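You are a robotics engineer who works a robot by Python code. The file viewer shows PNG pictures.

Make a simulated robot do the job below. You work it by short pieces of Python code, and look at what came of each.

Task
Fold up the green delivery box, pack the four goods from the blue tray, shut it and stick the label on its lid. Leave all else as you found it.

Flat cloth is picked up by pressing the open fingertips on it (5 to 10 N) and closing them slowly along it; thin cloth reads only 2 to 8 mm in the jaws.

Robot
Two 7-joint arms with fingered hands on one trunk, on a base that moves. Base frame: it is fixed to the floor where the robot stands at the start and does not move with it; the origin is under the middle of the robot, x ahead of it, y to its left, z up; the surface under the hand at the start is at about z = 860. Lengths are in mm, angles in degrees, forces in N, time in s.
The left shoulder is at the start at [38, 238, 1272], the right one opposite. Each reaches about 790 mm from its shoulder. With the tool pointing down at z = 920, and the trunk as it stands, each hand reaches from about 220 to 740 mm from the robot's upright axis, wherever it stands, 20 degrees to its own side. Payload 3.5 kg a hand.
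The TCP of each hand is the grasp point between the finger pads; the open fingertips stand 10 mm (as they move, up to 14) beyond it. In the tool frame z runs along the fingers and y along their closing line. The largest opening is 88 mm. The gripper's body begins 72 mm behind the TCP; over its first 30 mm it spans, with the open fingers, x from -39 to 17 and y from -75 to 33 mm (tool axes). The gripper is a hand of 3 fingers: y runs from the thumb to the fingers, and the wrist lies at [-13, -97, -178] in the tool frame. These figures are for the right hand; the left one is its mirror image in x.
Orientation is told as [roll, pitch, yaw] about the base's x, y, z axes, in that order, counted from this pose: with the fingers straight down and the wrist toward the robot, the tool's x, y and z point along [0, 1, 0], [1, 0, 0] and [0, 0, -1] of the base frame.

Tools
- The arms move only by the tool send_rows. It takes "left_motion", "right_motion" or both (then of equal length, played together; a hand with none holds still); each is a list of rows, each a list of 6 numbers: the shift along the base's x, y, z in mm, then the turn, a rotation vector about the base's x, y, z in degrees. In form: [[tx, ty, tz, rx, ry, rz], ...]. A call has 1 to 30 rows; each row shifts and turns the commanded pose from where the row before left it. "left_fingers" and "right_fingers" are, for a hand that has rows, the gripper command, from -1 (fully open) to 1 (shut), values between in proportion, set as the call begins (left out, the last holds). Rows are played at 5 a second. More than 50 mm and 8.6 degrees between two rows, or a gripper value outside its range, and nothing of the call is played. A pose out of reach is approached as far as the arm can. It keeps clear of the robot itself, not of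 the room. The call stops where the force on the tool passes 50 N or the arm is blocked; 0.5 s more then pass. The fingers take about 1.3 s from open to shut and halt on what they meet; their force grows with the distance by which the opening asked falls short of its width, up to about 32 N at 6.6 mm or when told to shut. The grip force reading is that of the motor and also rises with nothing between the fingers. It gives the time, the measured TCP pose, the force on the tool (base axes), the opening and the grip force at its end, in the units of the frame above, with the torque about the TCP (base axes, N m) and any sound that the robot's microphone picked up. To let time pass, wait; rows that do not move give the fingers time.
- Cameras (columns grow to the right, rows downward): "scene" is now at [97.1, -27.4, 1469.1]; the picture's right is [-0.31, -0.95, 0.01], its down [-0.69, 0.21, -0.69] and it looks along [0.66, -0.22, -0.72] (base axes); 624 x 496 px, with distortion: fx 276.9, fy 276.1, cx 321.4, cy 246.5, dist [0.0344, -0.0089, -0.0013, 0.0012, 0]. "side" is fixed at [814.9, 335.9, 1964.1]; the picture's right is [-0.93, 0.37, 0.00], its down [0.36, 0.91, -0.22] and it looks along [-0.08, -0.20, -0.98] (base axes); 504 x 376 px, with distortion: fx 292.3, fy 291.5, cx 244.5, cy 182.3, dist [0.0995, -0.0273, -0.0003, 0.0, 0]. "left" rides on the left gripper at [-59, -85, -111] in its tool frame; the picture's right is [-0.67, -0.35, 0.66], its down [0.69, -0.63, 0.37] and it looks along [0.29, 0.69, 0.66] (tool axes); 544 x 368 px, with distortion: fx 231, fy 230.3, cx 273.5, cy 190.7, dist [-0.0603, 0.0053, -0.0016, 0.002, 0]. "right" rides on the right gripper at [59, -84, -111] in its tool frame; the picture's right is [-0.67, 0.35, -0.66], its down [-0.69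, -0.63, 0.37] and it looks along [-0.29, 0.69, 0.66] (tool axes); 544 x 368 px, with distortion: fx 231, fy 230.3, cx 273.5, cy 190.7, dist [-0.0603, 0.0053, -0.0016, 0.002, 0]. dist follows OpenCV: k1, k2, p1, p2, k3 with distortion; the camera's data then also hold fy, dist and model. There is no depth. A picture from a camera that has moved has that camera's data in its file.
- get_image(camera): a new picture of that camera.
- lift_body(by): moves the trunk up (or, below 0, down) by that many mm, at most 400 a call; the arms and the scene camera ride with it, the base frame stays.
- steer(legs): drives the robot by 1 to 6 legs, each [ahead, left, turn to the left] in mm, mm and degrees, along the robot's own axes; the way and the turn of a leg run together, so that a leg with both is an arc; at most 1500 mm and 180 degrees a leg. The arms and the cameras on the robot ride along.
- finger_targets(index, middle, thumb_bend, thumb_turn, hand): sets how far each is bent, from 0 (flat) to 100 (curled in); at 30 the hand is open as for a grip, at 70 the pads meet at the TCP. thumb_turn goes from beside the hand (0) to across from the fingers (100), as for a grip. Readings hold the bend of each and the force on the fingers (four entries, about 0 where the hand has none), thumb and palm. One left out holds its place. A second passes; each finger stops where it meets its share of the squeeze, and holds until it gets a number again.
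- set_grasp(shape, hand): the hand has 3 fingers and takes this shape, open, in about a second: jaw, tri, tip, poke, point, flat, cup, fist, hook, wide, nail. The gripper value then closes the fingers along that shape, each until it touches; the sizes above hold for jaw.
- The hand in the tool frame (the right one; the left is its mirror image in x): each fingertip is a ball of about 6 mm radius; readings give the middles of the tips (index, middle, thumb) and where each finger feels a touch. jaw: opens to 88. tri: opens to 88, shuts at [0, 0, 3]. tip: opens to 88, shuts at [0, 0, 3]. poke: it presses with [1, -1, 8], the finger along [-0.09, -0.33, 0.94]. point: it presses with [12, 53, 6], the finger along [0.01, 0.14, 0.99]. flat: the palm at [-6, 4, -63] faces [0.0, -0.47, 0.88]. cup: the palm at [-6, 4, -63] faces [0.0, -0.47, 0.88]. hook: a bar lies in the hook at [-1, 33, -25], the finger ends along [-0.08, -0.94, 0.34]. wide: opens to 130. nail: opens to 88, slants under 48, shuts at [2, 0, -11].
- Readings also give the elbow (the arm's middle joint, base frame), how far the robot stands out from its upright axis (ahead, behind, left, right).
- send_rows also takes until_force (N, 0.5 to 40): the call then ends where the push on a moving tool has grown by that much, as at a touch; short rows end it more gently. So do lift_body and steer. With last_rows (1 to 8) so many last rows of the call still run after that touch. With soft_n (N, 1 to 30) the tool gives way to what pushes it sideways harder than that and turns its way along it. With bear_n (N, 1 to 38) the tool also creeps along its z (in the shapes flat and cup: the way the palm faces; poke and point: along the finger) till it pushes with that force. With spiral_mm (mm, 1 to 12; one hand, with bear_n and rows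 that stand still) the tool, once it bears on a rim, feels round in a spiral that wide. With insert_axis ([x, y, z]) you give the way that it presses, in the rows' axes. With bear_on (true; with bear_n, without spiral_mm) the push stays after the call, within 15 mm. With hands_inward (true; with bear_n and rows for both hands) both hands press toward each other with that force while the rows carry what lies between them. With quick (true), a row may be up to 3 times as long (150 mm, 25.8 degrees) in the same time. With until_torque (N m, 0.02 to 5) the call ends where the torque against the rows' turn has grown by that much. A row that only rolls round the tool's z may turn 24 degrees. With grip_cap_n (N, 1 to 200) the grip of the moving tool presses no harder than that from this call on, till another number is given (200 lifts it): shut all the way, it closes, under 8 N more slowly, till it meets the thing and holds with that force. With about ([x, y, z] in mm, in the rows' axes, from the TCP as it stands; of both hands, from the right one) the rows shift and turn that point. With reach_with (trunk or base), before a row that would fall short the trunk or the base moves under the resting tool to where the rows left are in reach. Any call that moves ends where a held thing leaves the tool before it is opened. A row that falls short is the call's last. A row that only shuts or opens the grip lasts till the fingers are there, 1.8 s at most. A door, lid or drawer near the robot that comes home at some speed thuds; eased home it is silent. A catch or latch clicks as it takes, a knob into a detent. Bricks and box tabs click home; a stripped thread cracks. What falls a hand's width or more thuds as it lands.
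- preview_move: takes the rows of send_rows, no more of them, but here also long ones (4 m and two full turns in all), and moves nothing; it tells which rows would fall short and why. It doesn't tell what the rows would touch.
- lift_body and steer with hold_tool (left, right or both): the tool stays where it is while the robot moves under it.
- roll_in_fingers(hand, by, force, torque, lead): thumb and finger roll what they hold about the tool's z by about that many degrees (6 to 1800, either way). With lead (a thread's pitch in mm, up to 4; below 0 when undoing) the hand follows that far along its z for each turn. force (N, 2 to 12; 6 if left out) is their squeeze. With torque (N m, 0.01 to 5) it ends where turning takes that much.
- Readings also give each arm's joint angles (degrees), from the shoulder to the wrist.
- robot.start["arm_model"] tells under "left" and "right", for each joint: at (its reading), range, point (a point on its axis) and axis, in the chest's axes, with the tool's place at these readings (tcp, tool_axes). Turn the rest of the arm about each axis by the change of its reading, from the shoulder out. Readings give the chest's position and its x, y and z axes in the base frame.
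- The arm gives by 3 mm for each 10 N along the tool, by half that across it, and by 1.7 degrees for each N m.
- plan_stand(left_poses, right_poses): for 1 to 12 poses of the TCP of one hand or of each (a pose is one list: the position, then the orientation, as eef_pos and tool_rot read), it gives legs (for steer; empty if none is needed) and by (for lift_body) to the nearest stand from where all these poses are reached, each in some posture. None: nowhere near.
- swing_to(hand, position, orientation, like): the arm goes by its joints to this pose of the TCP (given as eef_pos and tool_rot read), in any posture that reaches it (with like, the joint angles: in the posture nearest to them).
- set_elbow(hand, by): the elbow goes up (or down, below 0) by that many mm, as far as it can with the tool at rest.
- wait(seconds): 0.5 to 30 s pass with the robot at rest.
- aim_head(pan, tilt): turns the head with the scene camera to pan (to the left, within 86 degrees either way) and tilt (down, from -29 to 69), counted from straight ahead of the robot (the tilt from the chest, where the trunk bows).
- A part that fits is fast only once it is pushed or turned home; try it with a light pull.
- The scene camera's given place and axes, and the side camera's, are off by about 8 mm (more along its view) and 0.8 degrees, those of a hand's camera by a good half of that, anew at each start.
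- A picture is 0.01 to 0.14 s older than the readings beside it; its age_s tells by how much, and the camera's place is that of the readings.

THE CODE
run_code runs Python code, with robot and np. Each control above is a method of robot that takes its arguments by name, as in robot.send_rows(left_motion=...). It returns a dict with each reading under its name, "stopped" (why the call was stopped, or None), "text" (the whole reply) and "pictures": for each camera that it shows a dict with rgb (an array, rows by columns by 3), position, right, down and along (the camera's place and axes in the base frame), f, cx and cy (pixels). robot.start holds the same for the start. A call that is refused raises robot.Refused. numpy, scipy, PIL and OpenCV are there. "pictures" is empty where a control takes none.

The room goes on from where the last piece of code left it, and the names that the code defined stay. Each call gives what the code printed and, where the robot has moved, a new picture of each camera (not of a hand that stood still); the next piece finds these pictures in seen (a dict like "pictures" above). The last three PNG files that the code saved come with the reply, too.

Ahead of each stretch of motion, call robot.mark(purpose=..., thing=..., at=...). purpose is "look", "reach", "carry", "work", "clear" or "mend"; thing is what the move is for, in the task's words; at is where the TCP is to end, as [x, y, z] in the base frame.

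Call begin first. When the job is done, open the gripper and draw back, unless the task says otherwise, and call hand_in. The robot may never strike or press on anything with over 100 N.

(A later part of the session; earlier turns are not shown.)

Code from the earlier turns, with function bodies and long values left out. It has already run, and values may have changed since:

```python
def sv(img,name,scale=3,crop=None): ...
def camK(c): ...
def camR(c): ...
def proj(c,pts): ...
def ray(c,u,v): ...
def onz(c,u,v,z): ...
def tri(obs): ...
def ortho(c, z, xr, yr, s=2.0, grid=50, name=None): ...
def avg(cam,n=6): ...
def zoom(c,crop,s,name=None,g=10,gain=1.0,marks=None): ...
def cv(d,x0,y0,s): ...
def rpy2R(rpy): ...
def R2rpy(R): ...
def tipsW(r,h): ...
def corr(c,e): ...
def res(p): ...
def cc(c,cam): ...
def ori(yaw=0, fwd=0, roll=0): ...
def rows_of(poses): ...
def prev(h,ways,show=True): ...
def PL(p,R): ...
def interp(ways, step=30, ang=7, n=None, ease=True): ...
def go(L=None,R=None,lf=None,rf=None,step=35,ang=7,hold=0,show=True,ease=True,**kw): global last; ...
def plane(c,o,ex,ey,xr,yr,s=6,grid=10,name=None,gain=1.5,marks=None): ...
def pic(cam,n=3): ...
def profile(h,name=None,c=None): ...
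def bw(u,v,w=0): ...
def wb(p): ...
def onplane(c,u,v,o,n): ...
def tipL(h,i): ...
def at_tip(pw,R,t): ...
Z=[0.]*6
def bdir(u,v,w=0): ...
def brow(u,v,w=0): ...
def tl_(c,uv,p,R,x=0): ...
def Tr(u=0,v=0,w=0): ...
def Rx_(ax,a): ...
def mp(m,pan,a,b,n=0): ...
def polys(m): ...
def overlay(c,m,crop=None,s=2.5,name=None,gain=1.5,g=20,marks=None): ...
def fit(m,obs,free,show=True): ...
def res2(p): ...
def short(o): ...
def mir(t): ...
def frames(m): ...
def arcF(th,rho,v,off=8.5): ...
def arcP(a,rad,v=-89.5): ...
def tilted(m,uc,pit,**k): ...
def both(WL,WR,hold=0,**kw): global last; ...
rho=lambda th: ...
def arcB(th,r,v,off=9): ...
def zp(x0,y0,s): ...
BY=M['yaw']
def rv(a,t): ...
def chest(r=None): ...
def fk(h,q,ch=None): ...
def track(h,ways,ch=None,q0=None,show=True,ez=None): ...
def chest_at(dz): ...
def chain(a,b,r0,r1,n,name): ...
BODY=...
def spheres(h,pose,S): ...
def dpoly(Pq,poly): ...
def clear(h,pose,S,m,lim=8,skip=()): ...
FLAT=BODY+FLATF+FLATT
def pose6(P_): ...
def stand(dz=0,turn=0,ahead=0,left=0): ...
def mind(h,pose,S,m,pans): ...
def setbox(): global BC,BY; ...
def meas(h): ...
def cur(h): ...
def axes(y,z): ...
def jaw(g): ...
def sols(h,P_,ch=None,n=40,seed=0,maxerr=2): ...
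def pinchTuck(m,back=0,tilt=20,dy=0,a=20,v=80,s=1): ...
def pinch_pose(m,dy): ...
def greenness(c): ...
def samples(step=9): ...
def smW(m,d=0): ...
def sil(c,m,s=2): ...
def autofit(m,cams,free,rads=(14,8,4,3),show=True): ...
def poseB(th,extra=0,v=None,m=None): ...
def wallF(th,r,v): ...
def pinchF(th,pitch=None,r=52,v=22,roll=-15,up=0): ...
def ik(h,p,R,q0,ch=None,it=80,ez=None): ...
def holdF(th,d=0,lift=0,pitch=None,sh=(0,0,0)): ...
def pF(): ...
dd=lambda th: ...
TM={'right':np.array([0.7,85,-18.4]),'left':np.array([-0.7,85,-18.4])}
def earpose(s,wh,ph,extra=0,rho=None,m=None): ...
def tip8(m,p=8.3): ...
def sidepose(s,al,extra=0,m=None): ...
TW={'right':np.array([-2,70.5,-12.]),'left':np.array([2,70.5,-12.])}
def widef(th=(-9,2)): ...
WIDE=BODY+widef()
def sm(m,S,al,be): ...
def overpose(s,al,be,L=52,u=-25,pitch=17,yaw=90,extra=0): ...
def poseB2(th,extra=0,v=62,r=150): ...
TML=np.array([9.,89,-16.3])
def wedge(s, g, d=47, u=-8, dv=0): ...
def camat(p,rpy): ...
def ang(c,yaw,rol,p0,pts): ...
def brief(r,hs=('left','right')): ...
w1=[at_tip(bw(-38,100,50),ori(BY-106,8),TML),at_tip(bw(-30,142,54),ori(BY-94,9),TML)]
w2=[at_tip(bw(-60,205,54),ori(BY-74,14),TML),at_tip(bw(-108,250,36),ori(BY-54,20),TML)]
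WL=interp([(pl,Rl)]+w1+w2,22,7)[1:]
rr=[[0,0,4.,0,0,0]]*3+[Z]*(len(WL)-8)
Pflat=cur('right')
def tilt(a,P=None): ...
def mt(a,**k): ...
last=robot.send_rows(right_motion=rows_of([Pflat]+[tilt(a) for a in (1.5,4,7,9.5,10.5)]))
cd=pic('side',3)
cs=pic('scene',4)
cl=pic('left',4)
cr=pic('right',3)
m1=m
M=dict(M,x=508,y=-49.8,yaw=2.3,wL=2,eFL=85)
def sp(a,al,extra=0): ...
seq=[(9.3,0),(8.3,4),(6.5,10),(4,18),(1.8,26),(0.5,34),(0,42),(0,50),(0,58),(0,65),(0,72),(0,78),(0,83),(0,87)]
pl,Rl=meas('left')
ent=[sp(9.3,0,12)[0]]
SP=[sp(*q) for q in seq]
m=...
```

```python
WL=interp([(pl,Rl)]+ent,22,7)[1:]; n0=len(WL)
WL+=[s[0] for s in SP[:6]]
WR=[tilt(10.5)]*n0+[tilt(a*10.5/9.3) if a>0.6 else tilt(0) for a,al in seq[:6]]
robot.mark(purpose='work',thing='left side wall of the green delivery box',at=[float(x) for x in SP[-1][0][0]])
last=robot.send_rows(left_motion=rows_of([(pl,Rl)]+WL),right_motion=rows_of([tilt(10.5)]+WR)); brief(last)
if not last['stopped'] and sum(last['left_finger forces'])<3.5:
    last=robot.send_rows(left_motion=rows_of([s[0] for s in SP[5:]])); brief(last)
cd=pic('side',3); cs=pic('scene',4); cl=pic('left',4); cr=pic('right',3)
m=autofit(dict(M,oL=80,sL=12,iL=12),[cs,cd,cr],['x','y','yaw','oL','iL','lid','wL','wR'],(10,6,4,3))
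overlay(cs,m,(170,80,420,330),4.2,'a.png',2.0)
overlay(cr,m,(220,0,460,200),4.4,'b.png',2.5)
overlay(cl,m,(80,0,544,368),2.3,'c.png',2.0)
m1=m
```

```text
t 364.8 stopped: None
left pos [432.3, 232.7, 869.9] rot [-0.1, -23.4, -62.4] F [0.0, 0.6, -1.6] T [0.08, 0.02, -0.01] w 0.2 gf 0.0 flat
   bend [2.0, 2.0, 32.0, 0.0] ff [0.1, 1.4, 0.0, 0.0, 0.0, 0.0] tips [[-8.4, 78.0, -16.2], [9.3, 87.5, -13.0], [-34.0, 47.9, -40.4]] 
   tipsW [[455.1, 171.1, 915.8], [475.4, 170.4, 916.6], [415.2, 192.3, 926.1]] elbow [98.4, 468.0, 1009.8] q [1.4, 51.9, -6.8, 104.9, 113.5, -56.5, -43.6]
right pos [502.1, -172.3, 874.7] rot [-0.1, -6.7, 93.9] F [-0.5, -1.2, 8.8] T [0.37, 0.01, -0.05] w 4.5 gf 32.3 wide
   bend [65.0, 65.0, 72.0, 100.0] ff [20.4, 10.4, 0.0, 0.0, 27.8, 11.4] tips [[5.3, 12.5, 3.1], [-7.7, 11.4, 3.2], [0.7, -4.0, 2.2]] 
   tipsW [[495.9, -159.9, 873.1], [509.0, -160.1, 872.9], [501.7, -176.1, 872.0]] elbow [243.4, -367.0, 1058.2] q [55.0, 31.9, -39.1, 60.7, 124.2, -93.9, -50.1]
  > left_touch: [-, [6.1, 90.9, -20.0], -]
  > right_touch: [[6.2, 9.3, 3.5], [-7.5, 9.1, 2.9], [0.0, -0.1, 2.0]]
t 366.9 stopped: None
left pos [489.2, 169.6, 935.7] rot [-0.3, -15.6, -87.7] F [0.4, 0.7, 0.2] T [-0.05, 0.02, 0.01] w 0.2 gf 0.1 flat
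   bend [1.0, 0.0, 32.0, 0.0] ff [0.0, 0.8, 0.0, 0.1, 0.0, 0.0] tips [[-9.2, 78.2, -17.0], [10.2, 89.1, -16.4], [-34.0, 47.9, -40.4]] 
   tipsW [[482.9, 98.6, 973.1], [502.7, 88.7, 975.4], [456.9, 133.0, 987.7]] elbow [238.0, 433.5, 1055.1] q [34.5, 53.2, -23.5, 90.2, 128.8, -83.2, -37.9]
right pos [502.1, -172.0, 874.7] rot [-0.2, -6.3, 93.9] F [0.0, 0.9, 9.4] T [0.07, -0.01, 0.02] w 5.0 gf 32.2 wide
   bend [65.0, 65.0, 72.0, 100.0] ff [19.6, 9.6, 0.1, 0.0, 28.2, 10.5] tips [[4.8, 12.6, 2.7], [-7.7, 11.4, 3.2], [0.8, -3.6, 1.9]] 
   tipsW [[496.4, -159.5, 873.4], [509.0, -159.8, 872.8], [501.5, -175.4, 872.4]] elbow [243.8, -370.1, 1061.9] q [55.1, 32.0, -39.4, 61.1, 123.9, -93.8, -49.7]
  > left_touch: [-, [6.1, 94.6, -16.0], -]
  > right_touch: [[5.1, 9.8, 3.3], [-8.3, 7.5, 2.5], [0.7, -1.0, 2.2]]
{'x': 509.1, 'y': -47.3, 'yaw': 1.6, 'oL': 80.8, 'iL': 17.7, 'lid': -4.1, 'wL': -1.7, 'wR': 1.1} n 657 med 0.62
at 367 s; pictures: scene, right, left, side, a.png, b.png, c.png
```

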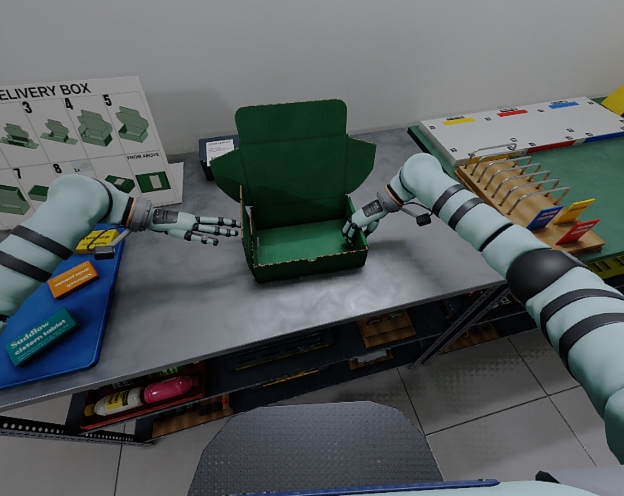

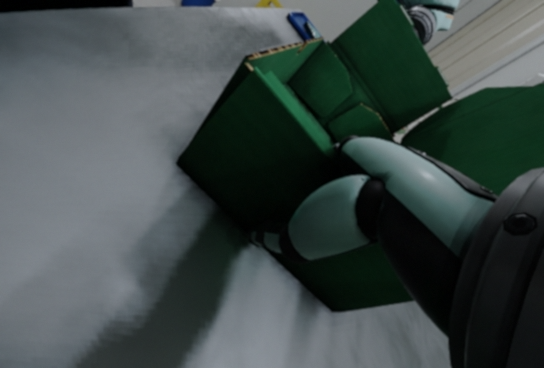

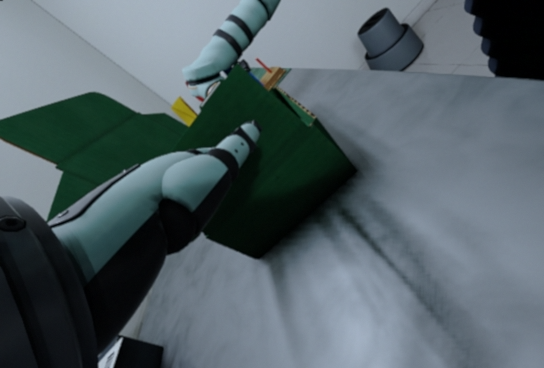

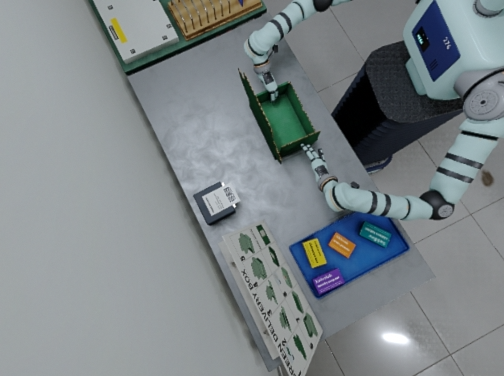

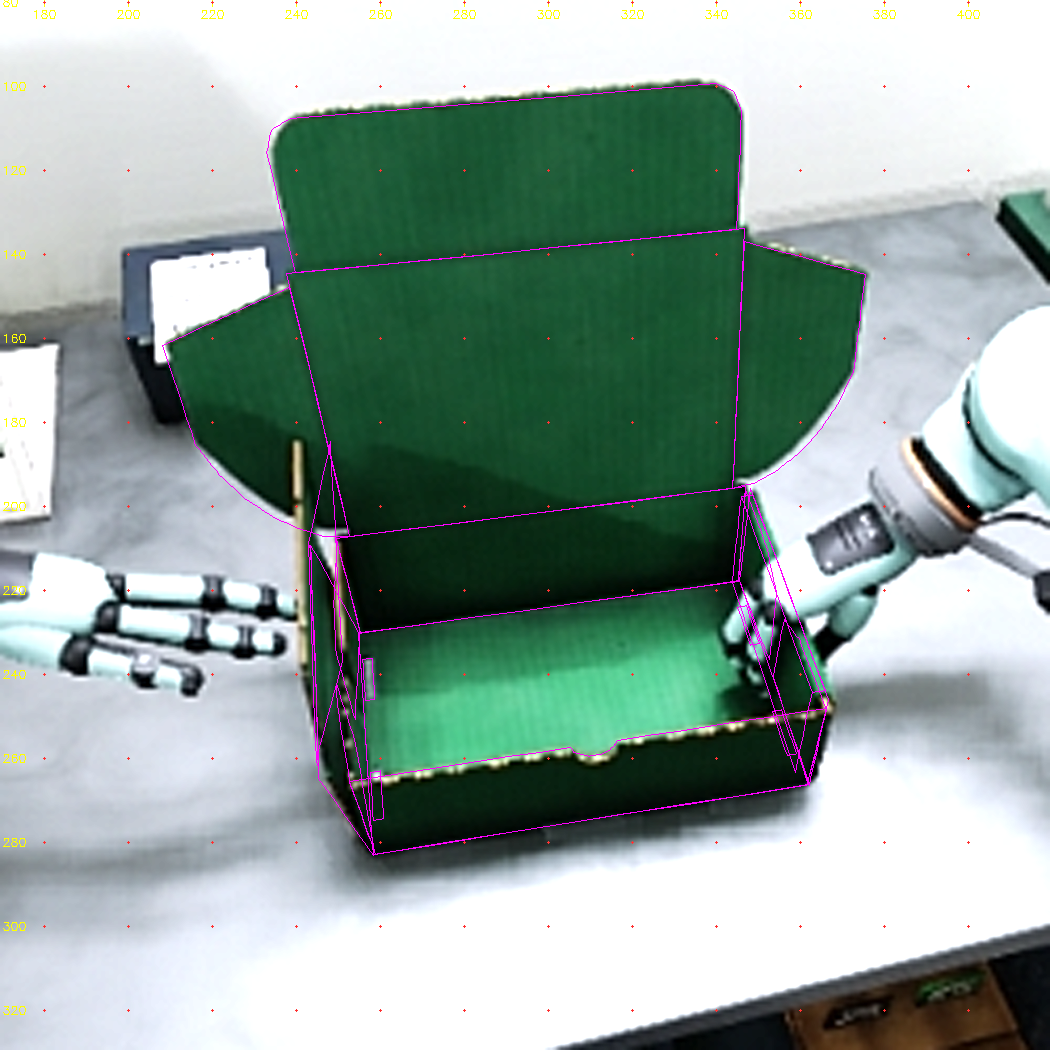

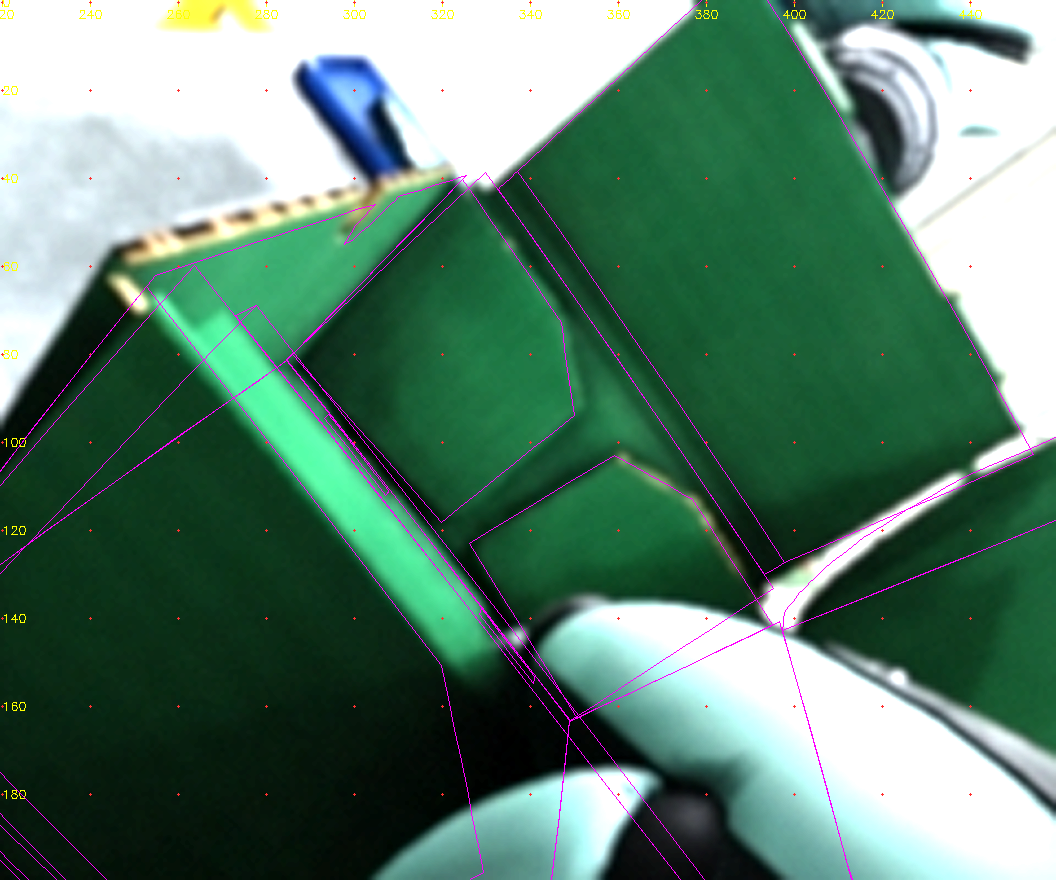

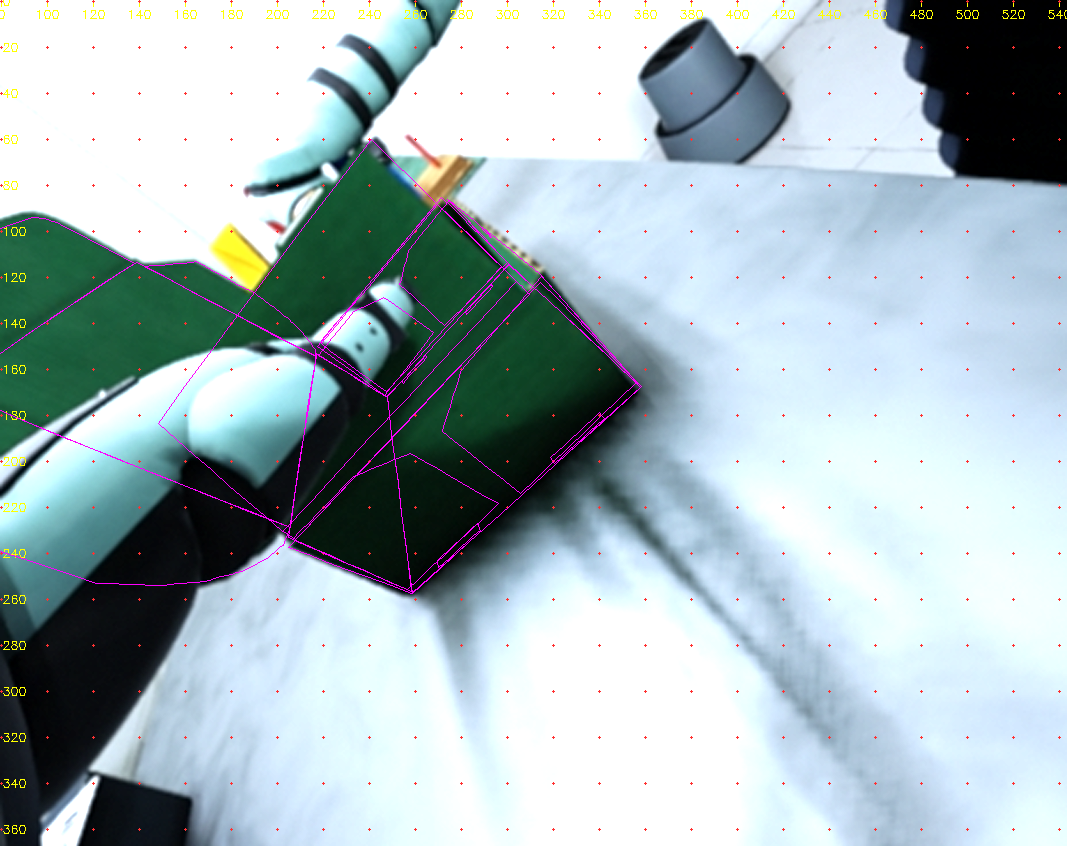

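```python
robot.mark(purpose='work',thing='left inner wall of the green delivery box',at=[500.,100.,905.])
last=robot.set_grasp(shape='wide',hand='left'); brief(last,('left',))
M=dict(M,x=508.5,y=-48.5,yaw=1.9); setbox()
OP=[(al,be,overpose(1,al,be,L=L,u=-8,pitch=p)) for al,be,L,p in [(80,8,42,16),(86,18,46,16),(89,32,50,16),(90,48,52,16),(90,64,52,16),(90,80,52,16),(90,95,52,15),(90,108,52,13),(90,120,52,11)]]
for al,be,P_ in OP: print(al,be,np.round(wb(P_[0]+P_[1]@TW['left'])),np.round(wb(P_[0])),clear('left',P_,WIDE,sm(M,'L',al,be),14))
track('left',[o[2] for o in OP[::2]])
```

```text
t 367.8 stopped: None
left pos [489.1, 169.8, 935.4] rot [-0.3, -15.6, -87.7] F [0.1, 0.6, 0.6] T [-0.03, 0.0, 0.0] w 108.3 gf 0.1 wide
   bend [13.0, 15.0, 3.0, 76.0] ff [0.1, 0.6, 0.0, 0.0, 0.0, 0.0] tips [[-5.2, 71.0, -12.5], [8.8, 71.4, -11.2], [-10.5, -60.7, -5.8]] 
   tipsW [[486.6, 104.6, 966.6], [500.6, 104.4, 965.3], [476.2, 229.4, 924.7]] elbow [236.7, 439.3, 1055.5] q [34.5, 53.2, -23.5, 90.2, 128.8, -83.1, -38.0]
  > left_touch: [-, [8.0, 79.0, -23.8], -]
  > right_touch: [[5.2, 8.7, 2.7], [-7.3, 8.5, 3.0], [1.2, -0.7, 2.3]]
80 8 [ -8. 145. 129.] [-10. 210.  98.] {'middle-iL': 0, 'index-iL': 0}
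86 18 [ -8. 123. 136.] [-10. 187. 105.] {'index-iL': 0, 'middle-iL': 0}
89 32 [ -8. 102. 136.] [-10. 166. 105.] {'index-iL': 0, 'middle-iL': 0}
90 48 [ -8.  84. 129.] [-10. 149.  98.] {'index-iL': 0, 'middle-iL': 0}
90 64 [ -8.  73. 118.] [-10. 138.  87.] {'index-iL': 0, 'middle-iL': 0}
90 80 [ -8.  65. 104.] [-10. 130.  73.] {'thumb-eFL': 4, 'thumb-oL': 8, 'index-iL': 0, 'middle-iL': 0}
90 95 [-8. 62. 89.] [-10. 127.  59.] {'thumb-eFL': 0, 'thumb-eBL': 13, 'thumb-oL': 5, 'index-iL': 0, 'middle-iL': 0}
90 108 [-8. 62. 76.] [-10. 128.  49.] {'thumb-eFL': 1, 'thumb-eBL': 13, 'thumb-oL': 6, 'index-sL': 12, 'middle-sL': 12, 'middle-iL': 0, 'index-iL': 0}
90 120 [-8. 64. 65.] [-10. 131.  39.] {'thumb-eFL': 5, 'index-oL': 6, 'middle-oL': 6, 'palm-oL': 12, 'thumb-oL': 10, 'palm-sL': 12, 'middle-sL': 3, 'index-sL': 3, 'middle-iL': 0, 'index-iL': 0}
[492 161 958] q [ 37  54 -24  91 130 -84 -36] err 0 0.0 elb [ 246  433 1065] wr [ 500  303 1102]
[493 117 965] q [ 41  50 -27  92 125 -81 -31] err 0 0.0 elb [ 263  414 1062] wr [ 501  260 1109]
[494  89 946] q [ 42  46 -29  91 120 -78 -31] err 0 0.0 elb [ 269  395 1049] wr [ 502  231 1091]
[494  78 919] q [ 41  43 -31  88 116 -77 -33] err 0 0.0 elb [ 269  383 1037] wr [ 502  218 1066]
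[494  82 899] q [ 41  42 -33  87 113 -77 -32] err 0 0.0 elb [ 270  380 1037] wr [ 503  212 1055]
at 368 s; pictures: scene, left, side
```

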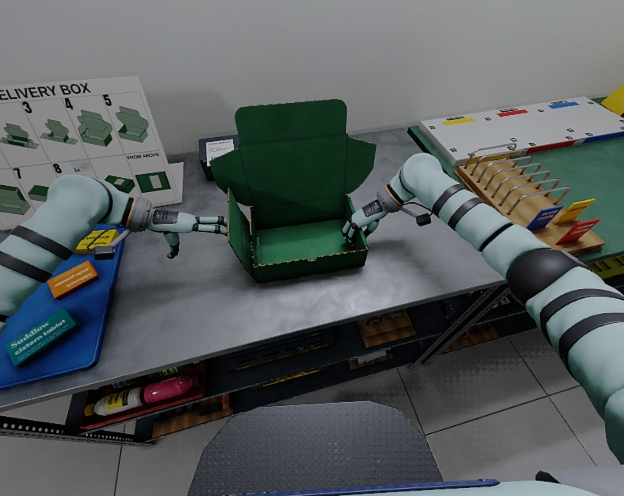

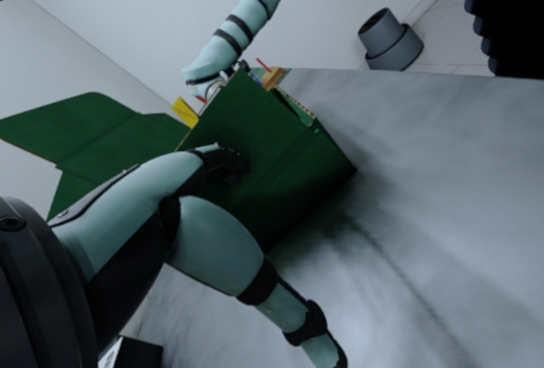

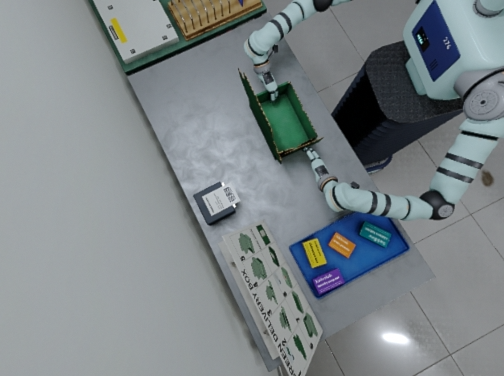

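```python
def op2(al,be,L,pitch,half=42,u=-8):
    m=sm(M,'L',al,be); n=frames(m)['iL'][:3,2]; R=ori(BY-90,pitch); c=mp(m,'iL',u,L); S=[s for s in jaw(half) if s[2]!='thumb']; t=np.array([2.,half,3])
    for off in np.arange(40,3,-0.5):
        P_=at_tip(c-n*off,R,t)
        if mind('left',P_,S,m,('iL','sL','oL'))<=0: break
    return P_
tab=[(78,8,36,22),(85,18,42,25),(89,32,46,27),(90,48,50,27),(90,64,52,26),(90,80,53,25),(90,95,54,24),(90,108,55,23),(90,120,56,22),(90,130,56,21)]
OP=[op2(*q) for q in tab]
for q,P_ in zip(tab,OP): print(q,'tip',np.round(wb(P_[0]+P_[1]@[2,42,3])),'tcp',np.round(wb(P_[0])),'thumb',np.round(wb(P_[0]+P_[1]@[0,-42,2])),clear('left',P_,BODY+jaw(42),sm(M,'L',q[0],q[1]),10))
track('left',OP[::3]); print(short(prev('left',OP,False)))
```

```text
(78, 8, 36, 22) tip [ -8. 149. 123.] tcp [-10. 189. 110.] thumb [-10. 228.  92.] {'index-iL': 0, 'middle-iL': 0}
(85, 18, 42, 25) tip [ -8. 126. 132.] tcp [-10. 165. 117.] thumb [-10. 203.  97.] {'middle-iL': 0, 'index-iL': 0}
(89, 32, 46, 27) tip [ -8. 104. 133.] tcp [-10. 142. 116.] thumb [-10. 179.  95.] {'index-iL': 0, 'middle-iL': 0}
(90, 48, 50, 27) tip [ -8.  86. 128.] tcp [-10. 125. 112.] thumb [-10. 161.  91.] {'index-iL': 0, 'middle-iL': 0}
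(90, 64, 52, 26) tip [ -8.  73. 118.] tcp [-10. 112. 102.] thumb [-10. 149.  82.] {'index-iL': 0, 'middle-iL': 0}
(90, 80, 53, 25) tip [ -8.  64. 104.] tcp [-10. 104.  89.] thumb [-10. 141.  69.] {'thumb-eFL': 7, 'index-iL': 0, 'middle-iL': 0}
(90, 95, 54, 24) tip [-8. 60. 89.] tcp [-10.  99.  75.] thumb [-10. 137.  56.] {'thumb-eFL': 2, 'thumb-oL': 7, 'index-iL': 0, 'middle-iL': 0}
(90, 108, 55, 23) tip [-8. 59. 75.] tcp [-10.  99.  62.] thumb [-10. 137.  43.] {'thumb-eFL': 2, 'thumb-oL': 7, 'index-iL': 0, 'middle-iL': 0}
(90, 120, 56, 22) tip [-8. 61. 63.] tcp [-10. 101.  50.] thumb [-10. 139.  32.] {'thumb-eFL': 4, 'thumb-oL': 9, 'middle-iL': 0, 'index-iL': 0}
(90, 130, 56, 21) tip [-8. 65. 53.] tcp [-10. 105.  41.] thumb [-10. 144.  24.] {'thumb-eFL': 9, 'palm-oL': 8, 'middle-oL': 7, 'index-oL': 7, 'middle-sL': 4, 'palm-sL': 7, 'index-sL': 5, 'index-iL': 0, 'palm-iL': 8, 'middle-iL': 0}
[492 141 969] q [ 36  51 -22  90 132 -82 -38] err 0 0.0 elb [ 246  425 1054] wr [ 500  297 1098]
[494  76 971] q [ 39  43 -24  90 126 -76 -37] err 0 0.0 elb [ 261  391 1035] wr [ 502  243 1086]
[495  51 934] q [ 39  39 -28  87 120 -73 -38] err 0 0.0 elb [ 265  370 1023] wr [ 503  212 1057]
[495  57 900] q [ 38  38 -29  85 117 -74 -40] err 0 0.0 elb [ 261  366 1015] wr [ 503  211 1031]
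every row is in reach
at 368 s; pictures: scene, side
```

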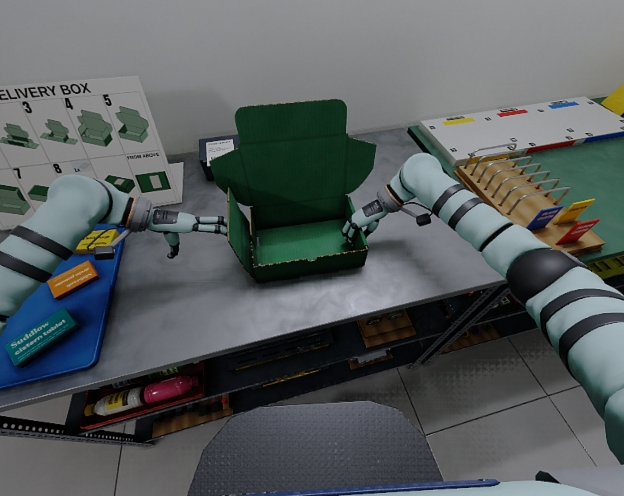

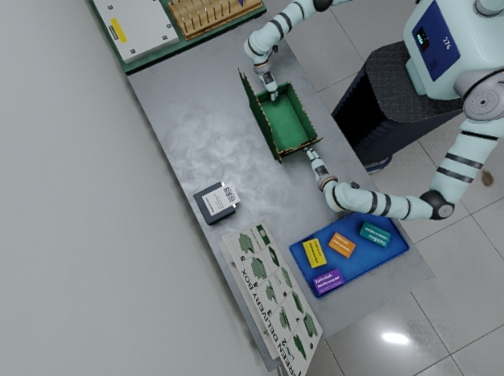

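```python
pl,Rl=meas('left')
WL=interp([(pl,Rl),OP[0]],n=2,ease=False)[1:]+OP[1:4]
last=robot.send_rows(left_motion=rows_of([(pl,Rl)]+WL),left_fingers=-0.1); brief(last,('left',))
tp=np.array(last['left_fingertips'])
if not last['stopped'] and abs(tp[:2,1].mean()-42)<6 and abs(tp[2,1]+42)<7 and sum(last['left_finger forces'])<5:
    last=robot.send_rows(left_motion=rows_of(OP[3:])); brief(last)
cd=pic('side',3); cs=pic('scene',4); cl=pic('left',4); cr=pic('right',3)
m=sm(M,'L',90,130)
overlay(cs,m,(200,150,380,300),6,'a.png',2.2)
overlay(cr,m,(220,0,460,200),4.4,'b.png',2.5)
zoom(cl,(80,0,460,368),2.8,'c.png',20,2.4)
```

```text
t 369.6 stopped: None
left pos [495.3, 75.4, 973.3] rot [0.3, -27.0, -88.3] F [0.6, 1.2, 3.2] T [-0.12, 0.01, 0.03] w 68.8 gf 0.0 wide
   bend [43.0, 41.0, 37.0, 98.0] ff [0.2, 1.9, 0.0, 0.1, 0.0, 0.0] tips [[-5.6, 34.3, 3.8], [8.8, 38.5, 2.9], [-0.9, -38.9, 3.5]] 
   tipsW [[490.7, 42.9, 985.5], [505.2, 40.1, 988.2], [493.4, 108.4, 952.5]] elbow [258.4, 390.9, 1036.5] q [38.8, 43.8, -24.1, 91.3, 126.0, -75.5, -36.4]
  > left_touch: [-, [7.5, 38.8, 9.9], -]
  > right_touch: [[5.3, 9.1, 2.8], [-6.8, 7.9, 2.1], [-0.1, -1.3, 2.2]]
t 371.5 stopped: None
left pos [495.2, 55.7, 902.0] rot [0.2, -21.2, -88.5] F [0.4, -1.0, 2.8] T [-0.07, 0.0, -0.02] w 70.7 gf 0.0 wide
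   bend [37.0, 37.0, 39.0, 98.0] ff [1.4, 0.8, 0.0, 0.0, 0.1, 0.0] tips [[-4.0, 42.3, 2.4], [8.6, 42.9, 3.3], [0.5, -42.3, 1.6]] 
   tipsW [[492.3, 15.3, 915.0], [504.9, 14.8, 914.5], [494.7, 94.6, 885.2]] elbow [258.8, 366.9, 1015.5] q [38.5, 38.2, -29.3, 85.1, 117.5, -73.6, -40.2]
right pos [502.1, -172.1, 874.7] rot [-0.2, -6.3, 93.9] F [-0.1, 1.5, 8.5] T [0.08, 0.0, -0.01] w 5.0 gf 31.8 wide
   bend [65.0, 65.0, 73.0, 100.0] ff [20.1, 10.5, 0.0, 0.1, 28.7, 10.6] tips [[4.8, 12.6, 2.7], [-7.7, 11.4, 3.2], [0.8, -3.6, 1.9]] 
   tipsW [[496.4, -159.6, 873.4], [509.0, -159.9, 872.8], [501.5, -175.5, 872.4]] elbow [243.8, -370.1, 1061.9] q [55.1, 31.9, -39.4, 61.1, 123.8, -93.8, -49.7]
  > left_touch: [[-5.4, 38.7, 6.1], [9.2, 38.6, 6.5], -]
  > right_touch: [[4.5, 8.6, 3.7], [-7.7, 9.3, 2.5], [-0.3, -0.1, 1.8]]
at 371 s; pictures: scene, left, side, a.png, b.png, c.png
```

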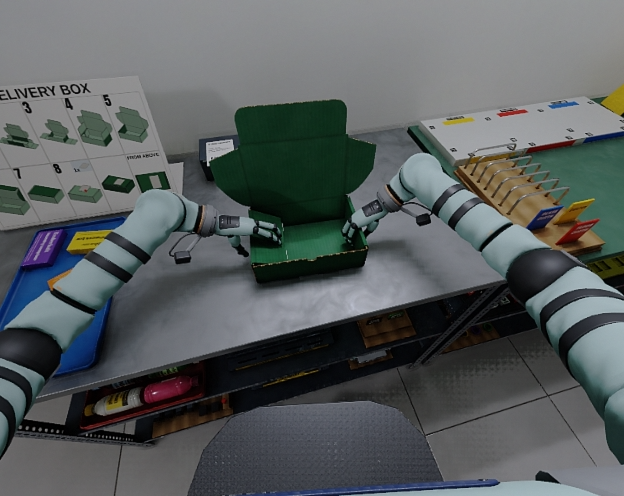

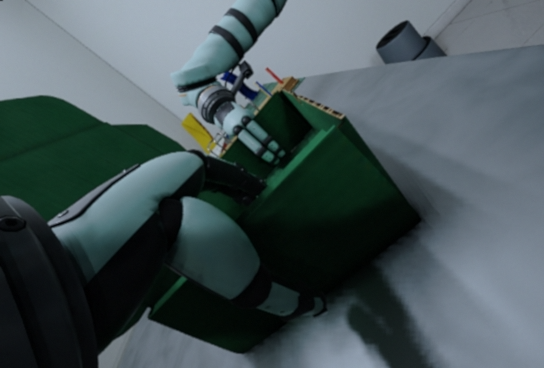

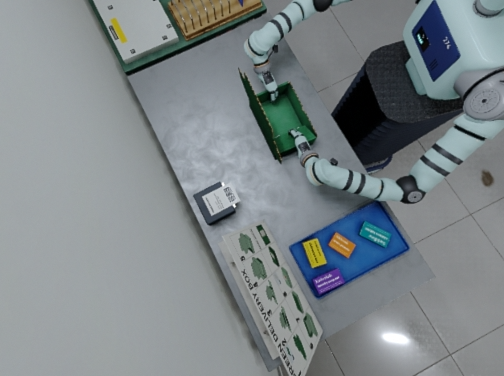

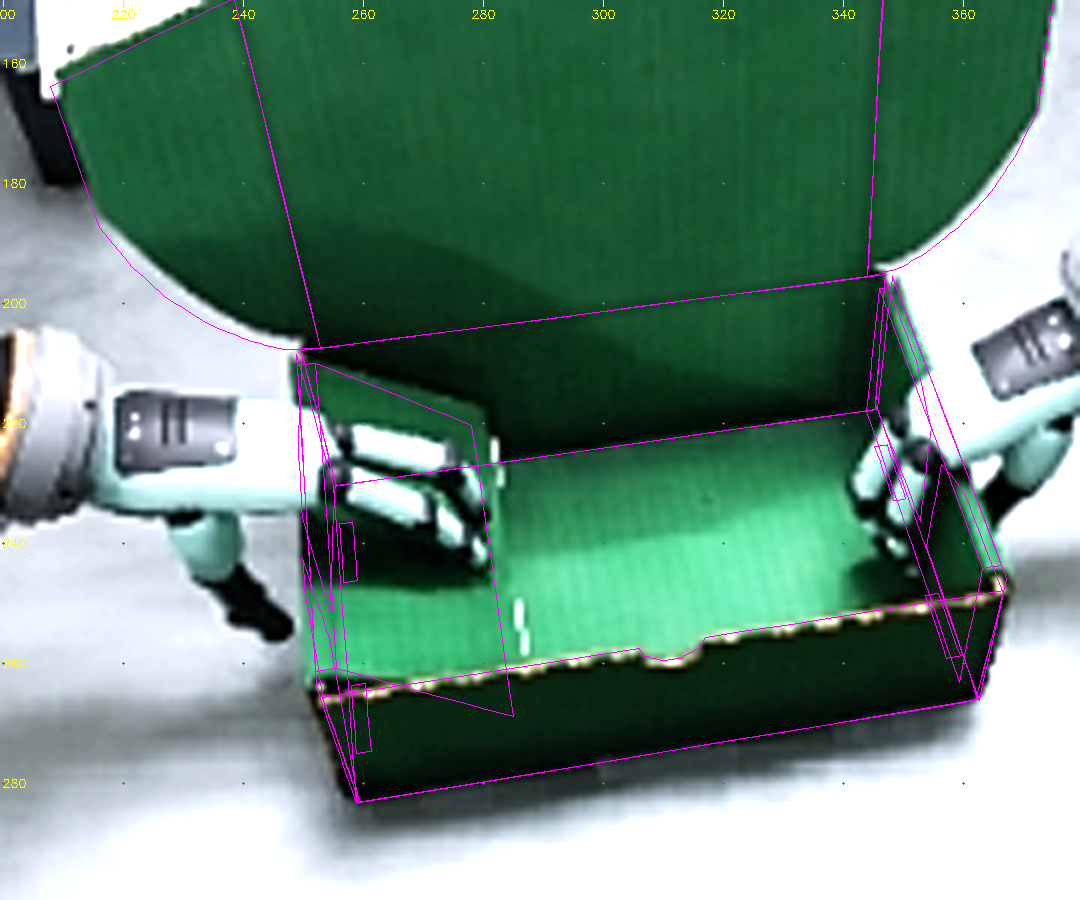

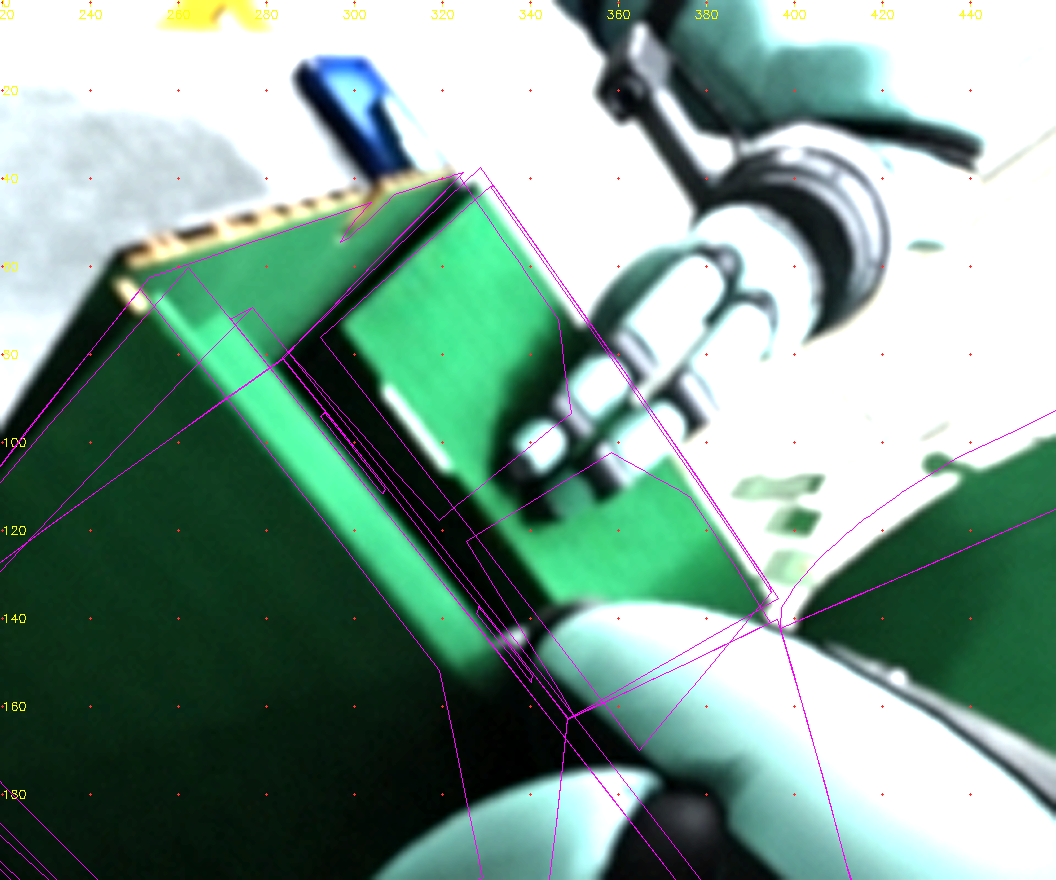

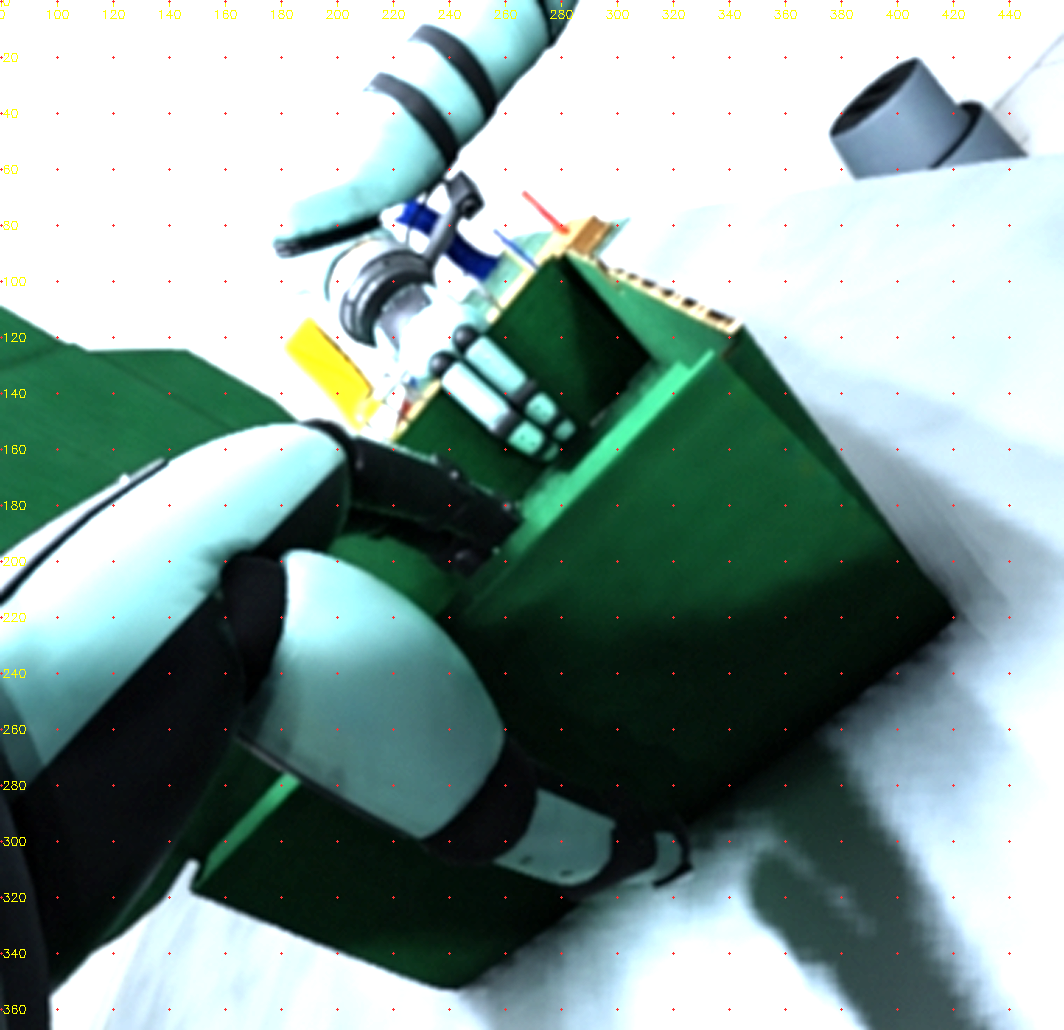

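```python
pl,Rl=meas('left')
A=(bw(-9,108,31),ori(BY-90,15)); Bp=wedge(1,24,57,-9,-0.5); print(np.round(wb(Bp[0])))
last=robot.send_rows(left_motion=rows_of(interp([(pl,Rl),A],n=2,ease=False))); brief(last,('left',))
if not last['stopped'] and sum(last['left_finger forces'])<6:
    last=robot.send_rows(left_motion=rows_of(interp([A,Bp],n=3,ease=False))+[Z],left_fingers=0.45); brief(last,('left',))
cs=pic('scene',4); cl=pic('left',4); cr=pic('right',3)
zoom(cr,(220,0,460,200),4.4,'b.png',20,2.5)
zoom(cl,(80,0,460,368),2.8,'c.png',20,2.4)
```

```text
[ -9. 108.  22.]
t 372.4 stopped: None
left pos [496.4, 59.7, 887.4] rot [0.3, -14.7, -87.9] F [1.0, -0.8, 2.2] T [-0.07, 0.01, -0.02] w 70.3 gf 0.0 wide
   bend [37.0, 38.0, 39.0, 98.0] ff [0.9, 1.2, 0.1, 0.1, 0.0, 0.0] tips [[-4.6, 41.6, 3.4], [9.2, 40.9, 4.2], [0.5, -42.3, 1.6]] 
   tipsW [[493.3, 18.5, 894.6], [507.1, 19.5, 893.8], [495.4, 100.2, 875.1]] elbow [267.8, 368.0, 1025.1] q [40.4, 39.1, -32.9, 85.9, 112.1, -73.6, -35.0]
  > left_touch: [[-5.2, 36.7, 6.5], [10.8, 36.6, 6.0], -]
  > right_touch: [[5.1, 8.5, 3.0], [-8.1, 8.3, 2.0], [-0.3, -1.3, 1.7]]
t 373.8 stopped: None
left pos [495.0, 58.5, 879.1] rot [-0.1, -11.6, -87.7] F [0.1, -0.8, -0.5] T [-0.04, 0.0, -0.01] w 48.7 gf 7.3 wide
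   bend [44.0, 44.0, 53.0, 100.0] ff [1.3, 0.5, 0.1, 0.0, 1.8, 0.1] tips [[-4.7, 34.8, 3.8], [8.5, 34.8, 2.7], [-0.4, -24.7, 1.6]] 
   tipsW [[491.7, 23.5, 882.4], [504.9, 24.2, 883.4], [493.6, 82.3, 872.6]] elbow [271.4, 363.1, 1027.7] q [41.5, 38.9, -34.9, 85.3, 109.9, -74.1, -32.9]
  > left_touch: [[-5.0, 30.6, 4.4], [10.5, 29.7, 5.0], [0.1, -18.4, 3.4]]
  > right_touch: [[5.8, 8.4, 2.5], [-7.9, 8.1, 2.3], [0.8, -0.5, 1.5]]
at 376 s; pictures: scene, left, side, b.png, c.png
```

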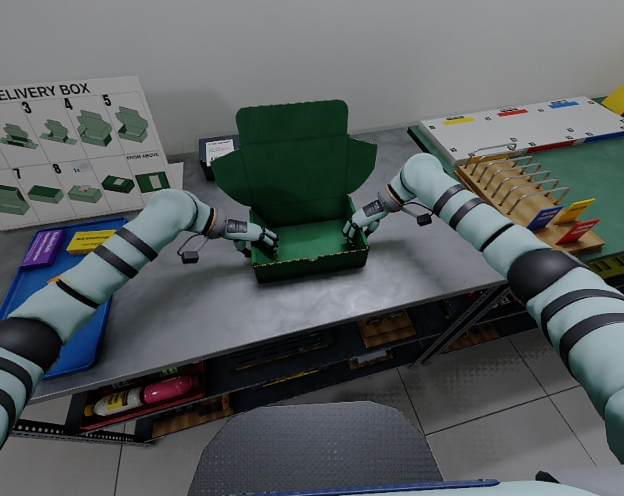

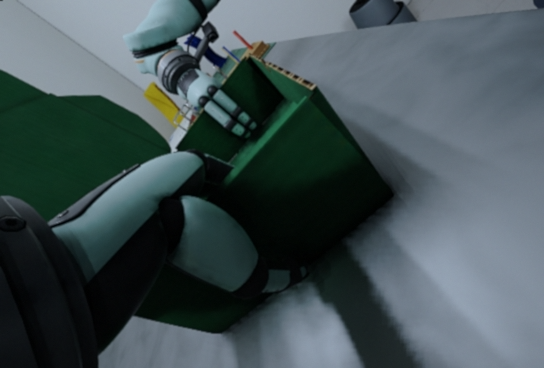

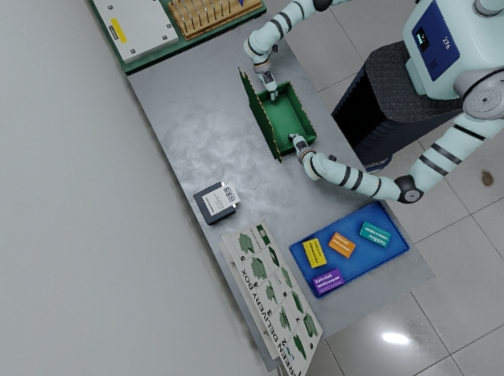

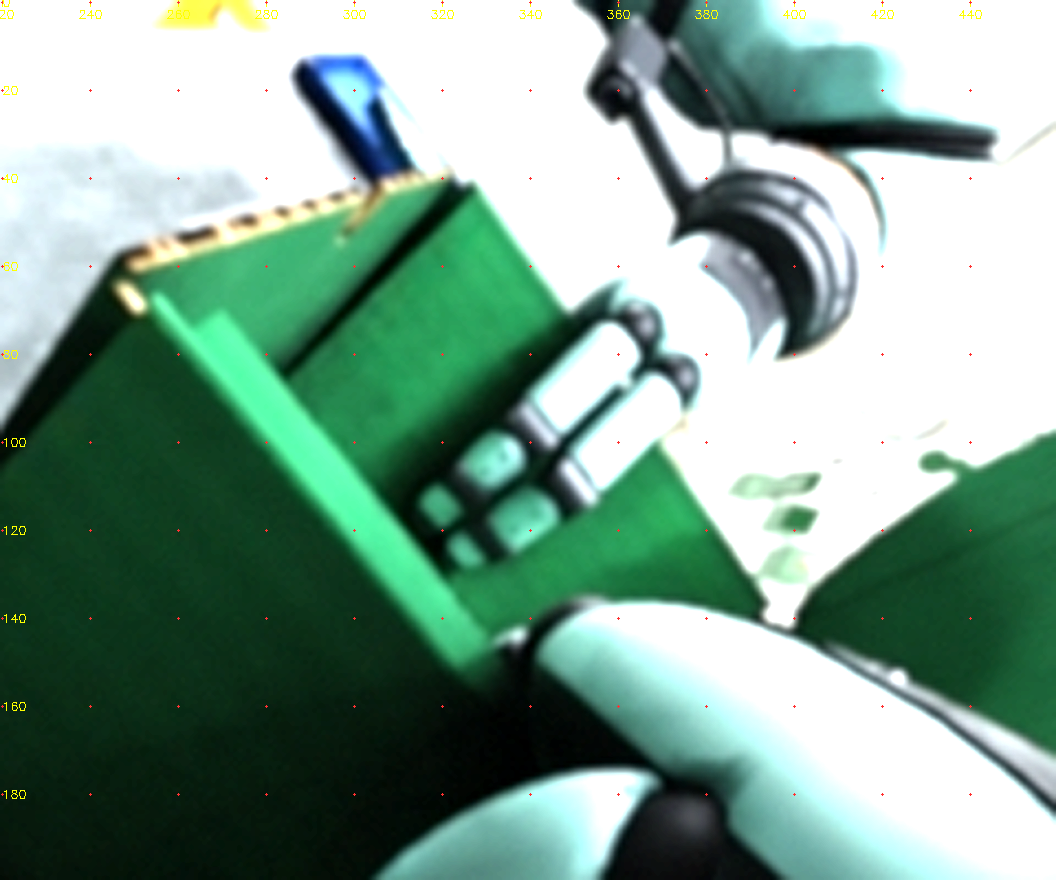

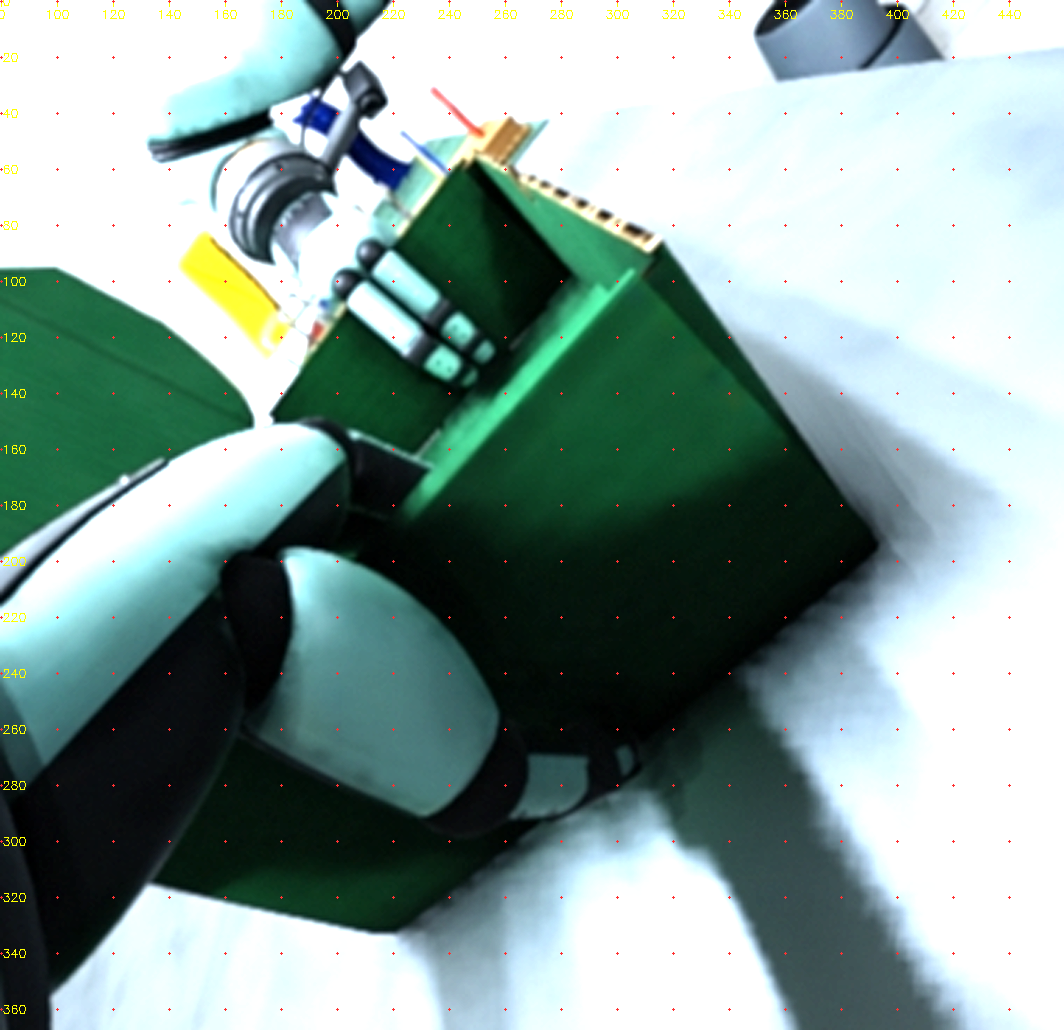

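```python
pl,Rl=meas('left')
C=(bw(-9,114,21),ori(BY-90,8))
last=robot.send_rows(left_motion=rows_of(interp([(pl,Rl),C],n=3,ease=False))+[Z]*4,left_fingers=1,grip_cap_n=200); brief(last); print(last['text'][-300:])
cs=pic('scene',4); cl=pic('left',4); cr=pic('right',3)
zoom(cs,(220,170,380,300),6,'a.png',20,3)
zoom(cl,(80,0,460,368),2.8,'c.png',20,2.4)
```

```text
t 377.2 stopped: None
left pos [496.4, 68.8, 880.0] rot [-0.1, -7.8, -88.0] F [-0.9, 12.1, -0.3] T [0.07, 0.04, -0.01] w 11.8 gf 32.1 wide
   bend [70.0, 70.0, 67.0, 100.0] ff [10.6, 4.3, 0.1, 0.0, 27.3, 0.8] tips [[-2.4, 8.4, 1.2], [8.6, 10.4, -0.2], [0.3, -7.6, 1.5]] 
   tipsW [[494.3, 60.2, 880.0], [505.4, 58.8, 881.6], [496.4, 76.1, 877.5]] elbow [277.6, 367.5, 1032.3] q [43.2, 40.4, -36.7, 86.0, 108.8, -76.1, -29.6]
right pos [501.3, -175.3, 874.6] rot [-0.2, -6.5, 93.7] F [1.5, -8.7, 8.7] T [0.34, 0.02, 0.01] w 5.3 gf 31.6 wide
   bend [67.0, 67.0, 71.0, 100.0] ff [18.1, 8.7, 0.1, 0.1, 30.7, 11.5] tips [[5.5, 10.2, 3.5], [-7.3, 10.3, 3.1], [0.2, -4.8, 2.4]] 
   tipsW [[495.1, -165.1, 872.3], [507.9, -164.3, 872.7], [501.4, -179.8, 871.7]] elbow [240.3, -367.6, 1058.5] q [54.8, 32.3, -39.1, 61.1, 124.2, -94.0, -49.9]
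  > left_mean force: [-0.39, 9.92, 0.07]
  > left_touch: [[-3.1, 4.7, -0.2], [8.8, 6.5, -0.3], [0.1, -3.2, 1.6]]
  > right_mean force: [1.22, -8.1, 8.87]
  > right_touch: [[6.1, 8.1, 2.7], [-7.5, 7.2, 2.2], [1.3, -1.6, 2.4]]
0.0, -160.0]
trunk travel left (down, up): [-278.0, 176.0]
robot x, y, heading: [-12.3, 0.9, -6.5]
stands out: [624.0, 243.0, 473.0, 417.0]
chest position: [-14.1, 4.5, 1202.1]
chest axes: [[0.9899, -0.1131, -0.0858], [0.1135, 0.9935, -0.0009], [0.0853, -0.0088, 0.9963]]
head pan, tilt: [-3.0, 48.1]
at 377 s; pictures: scene, left, side, a.png, c.png
```

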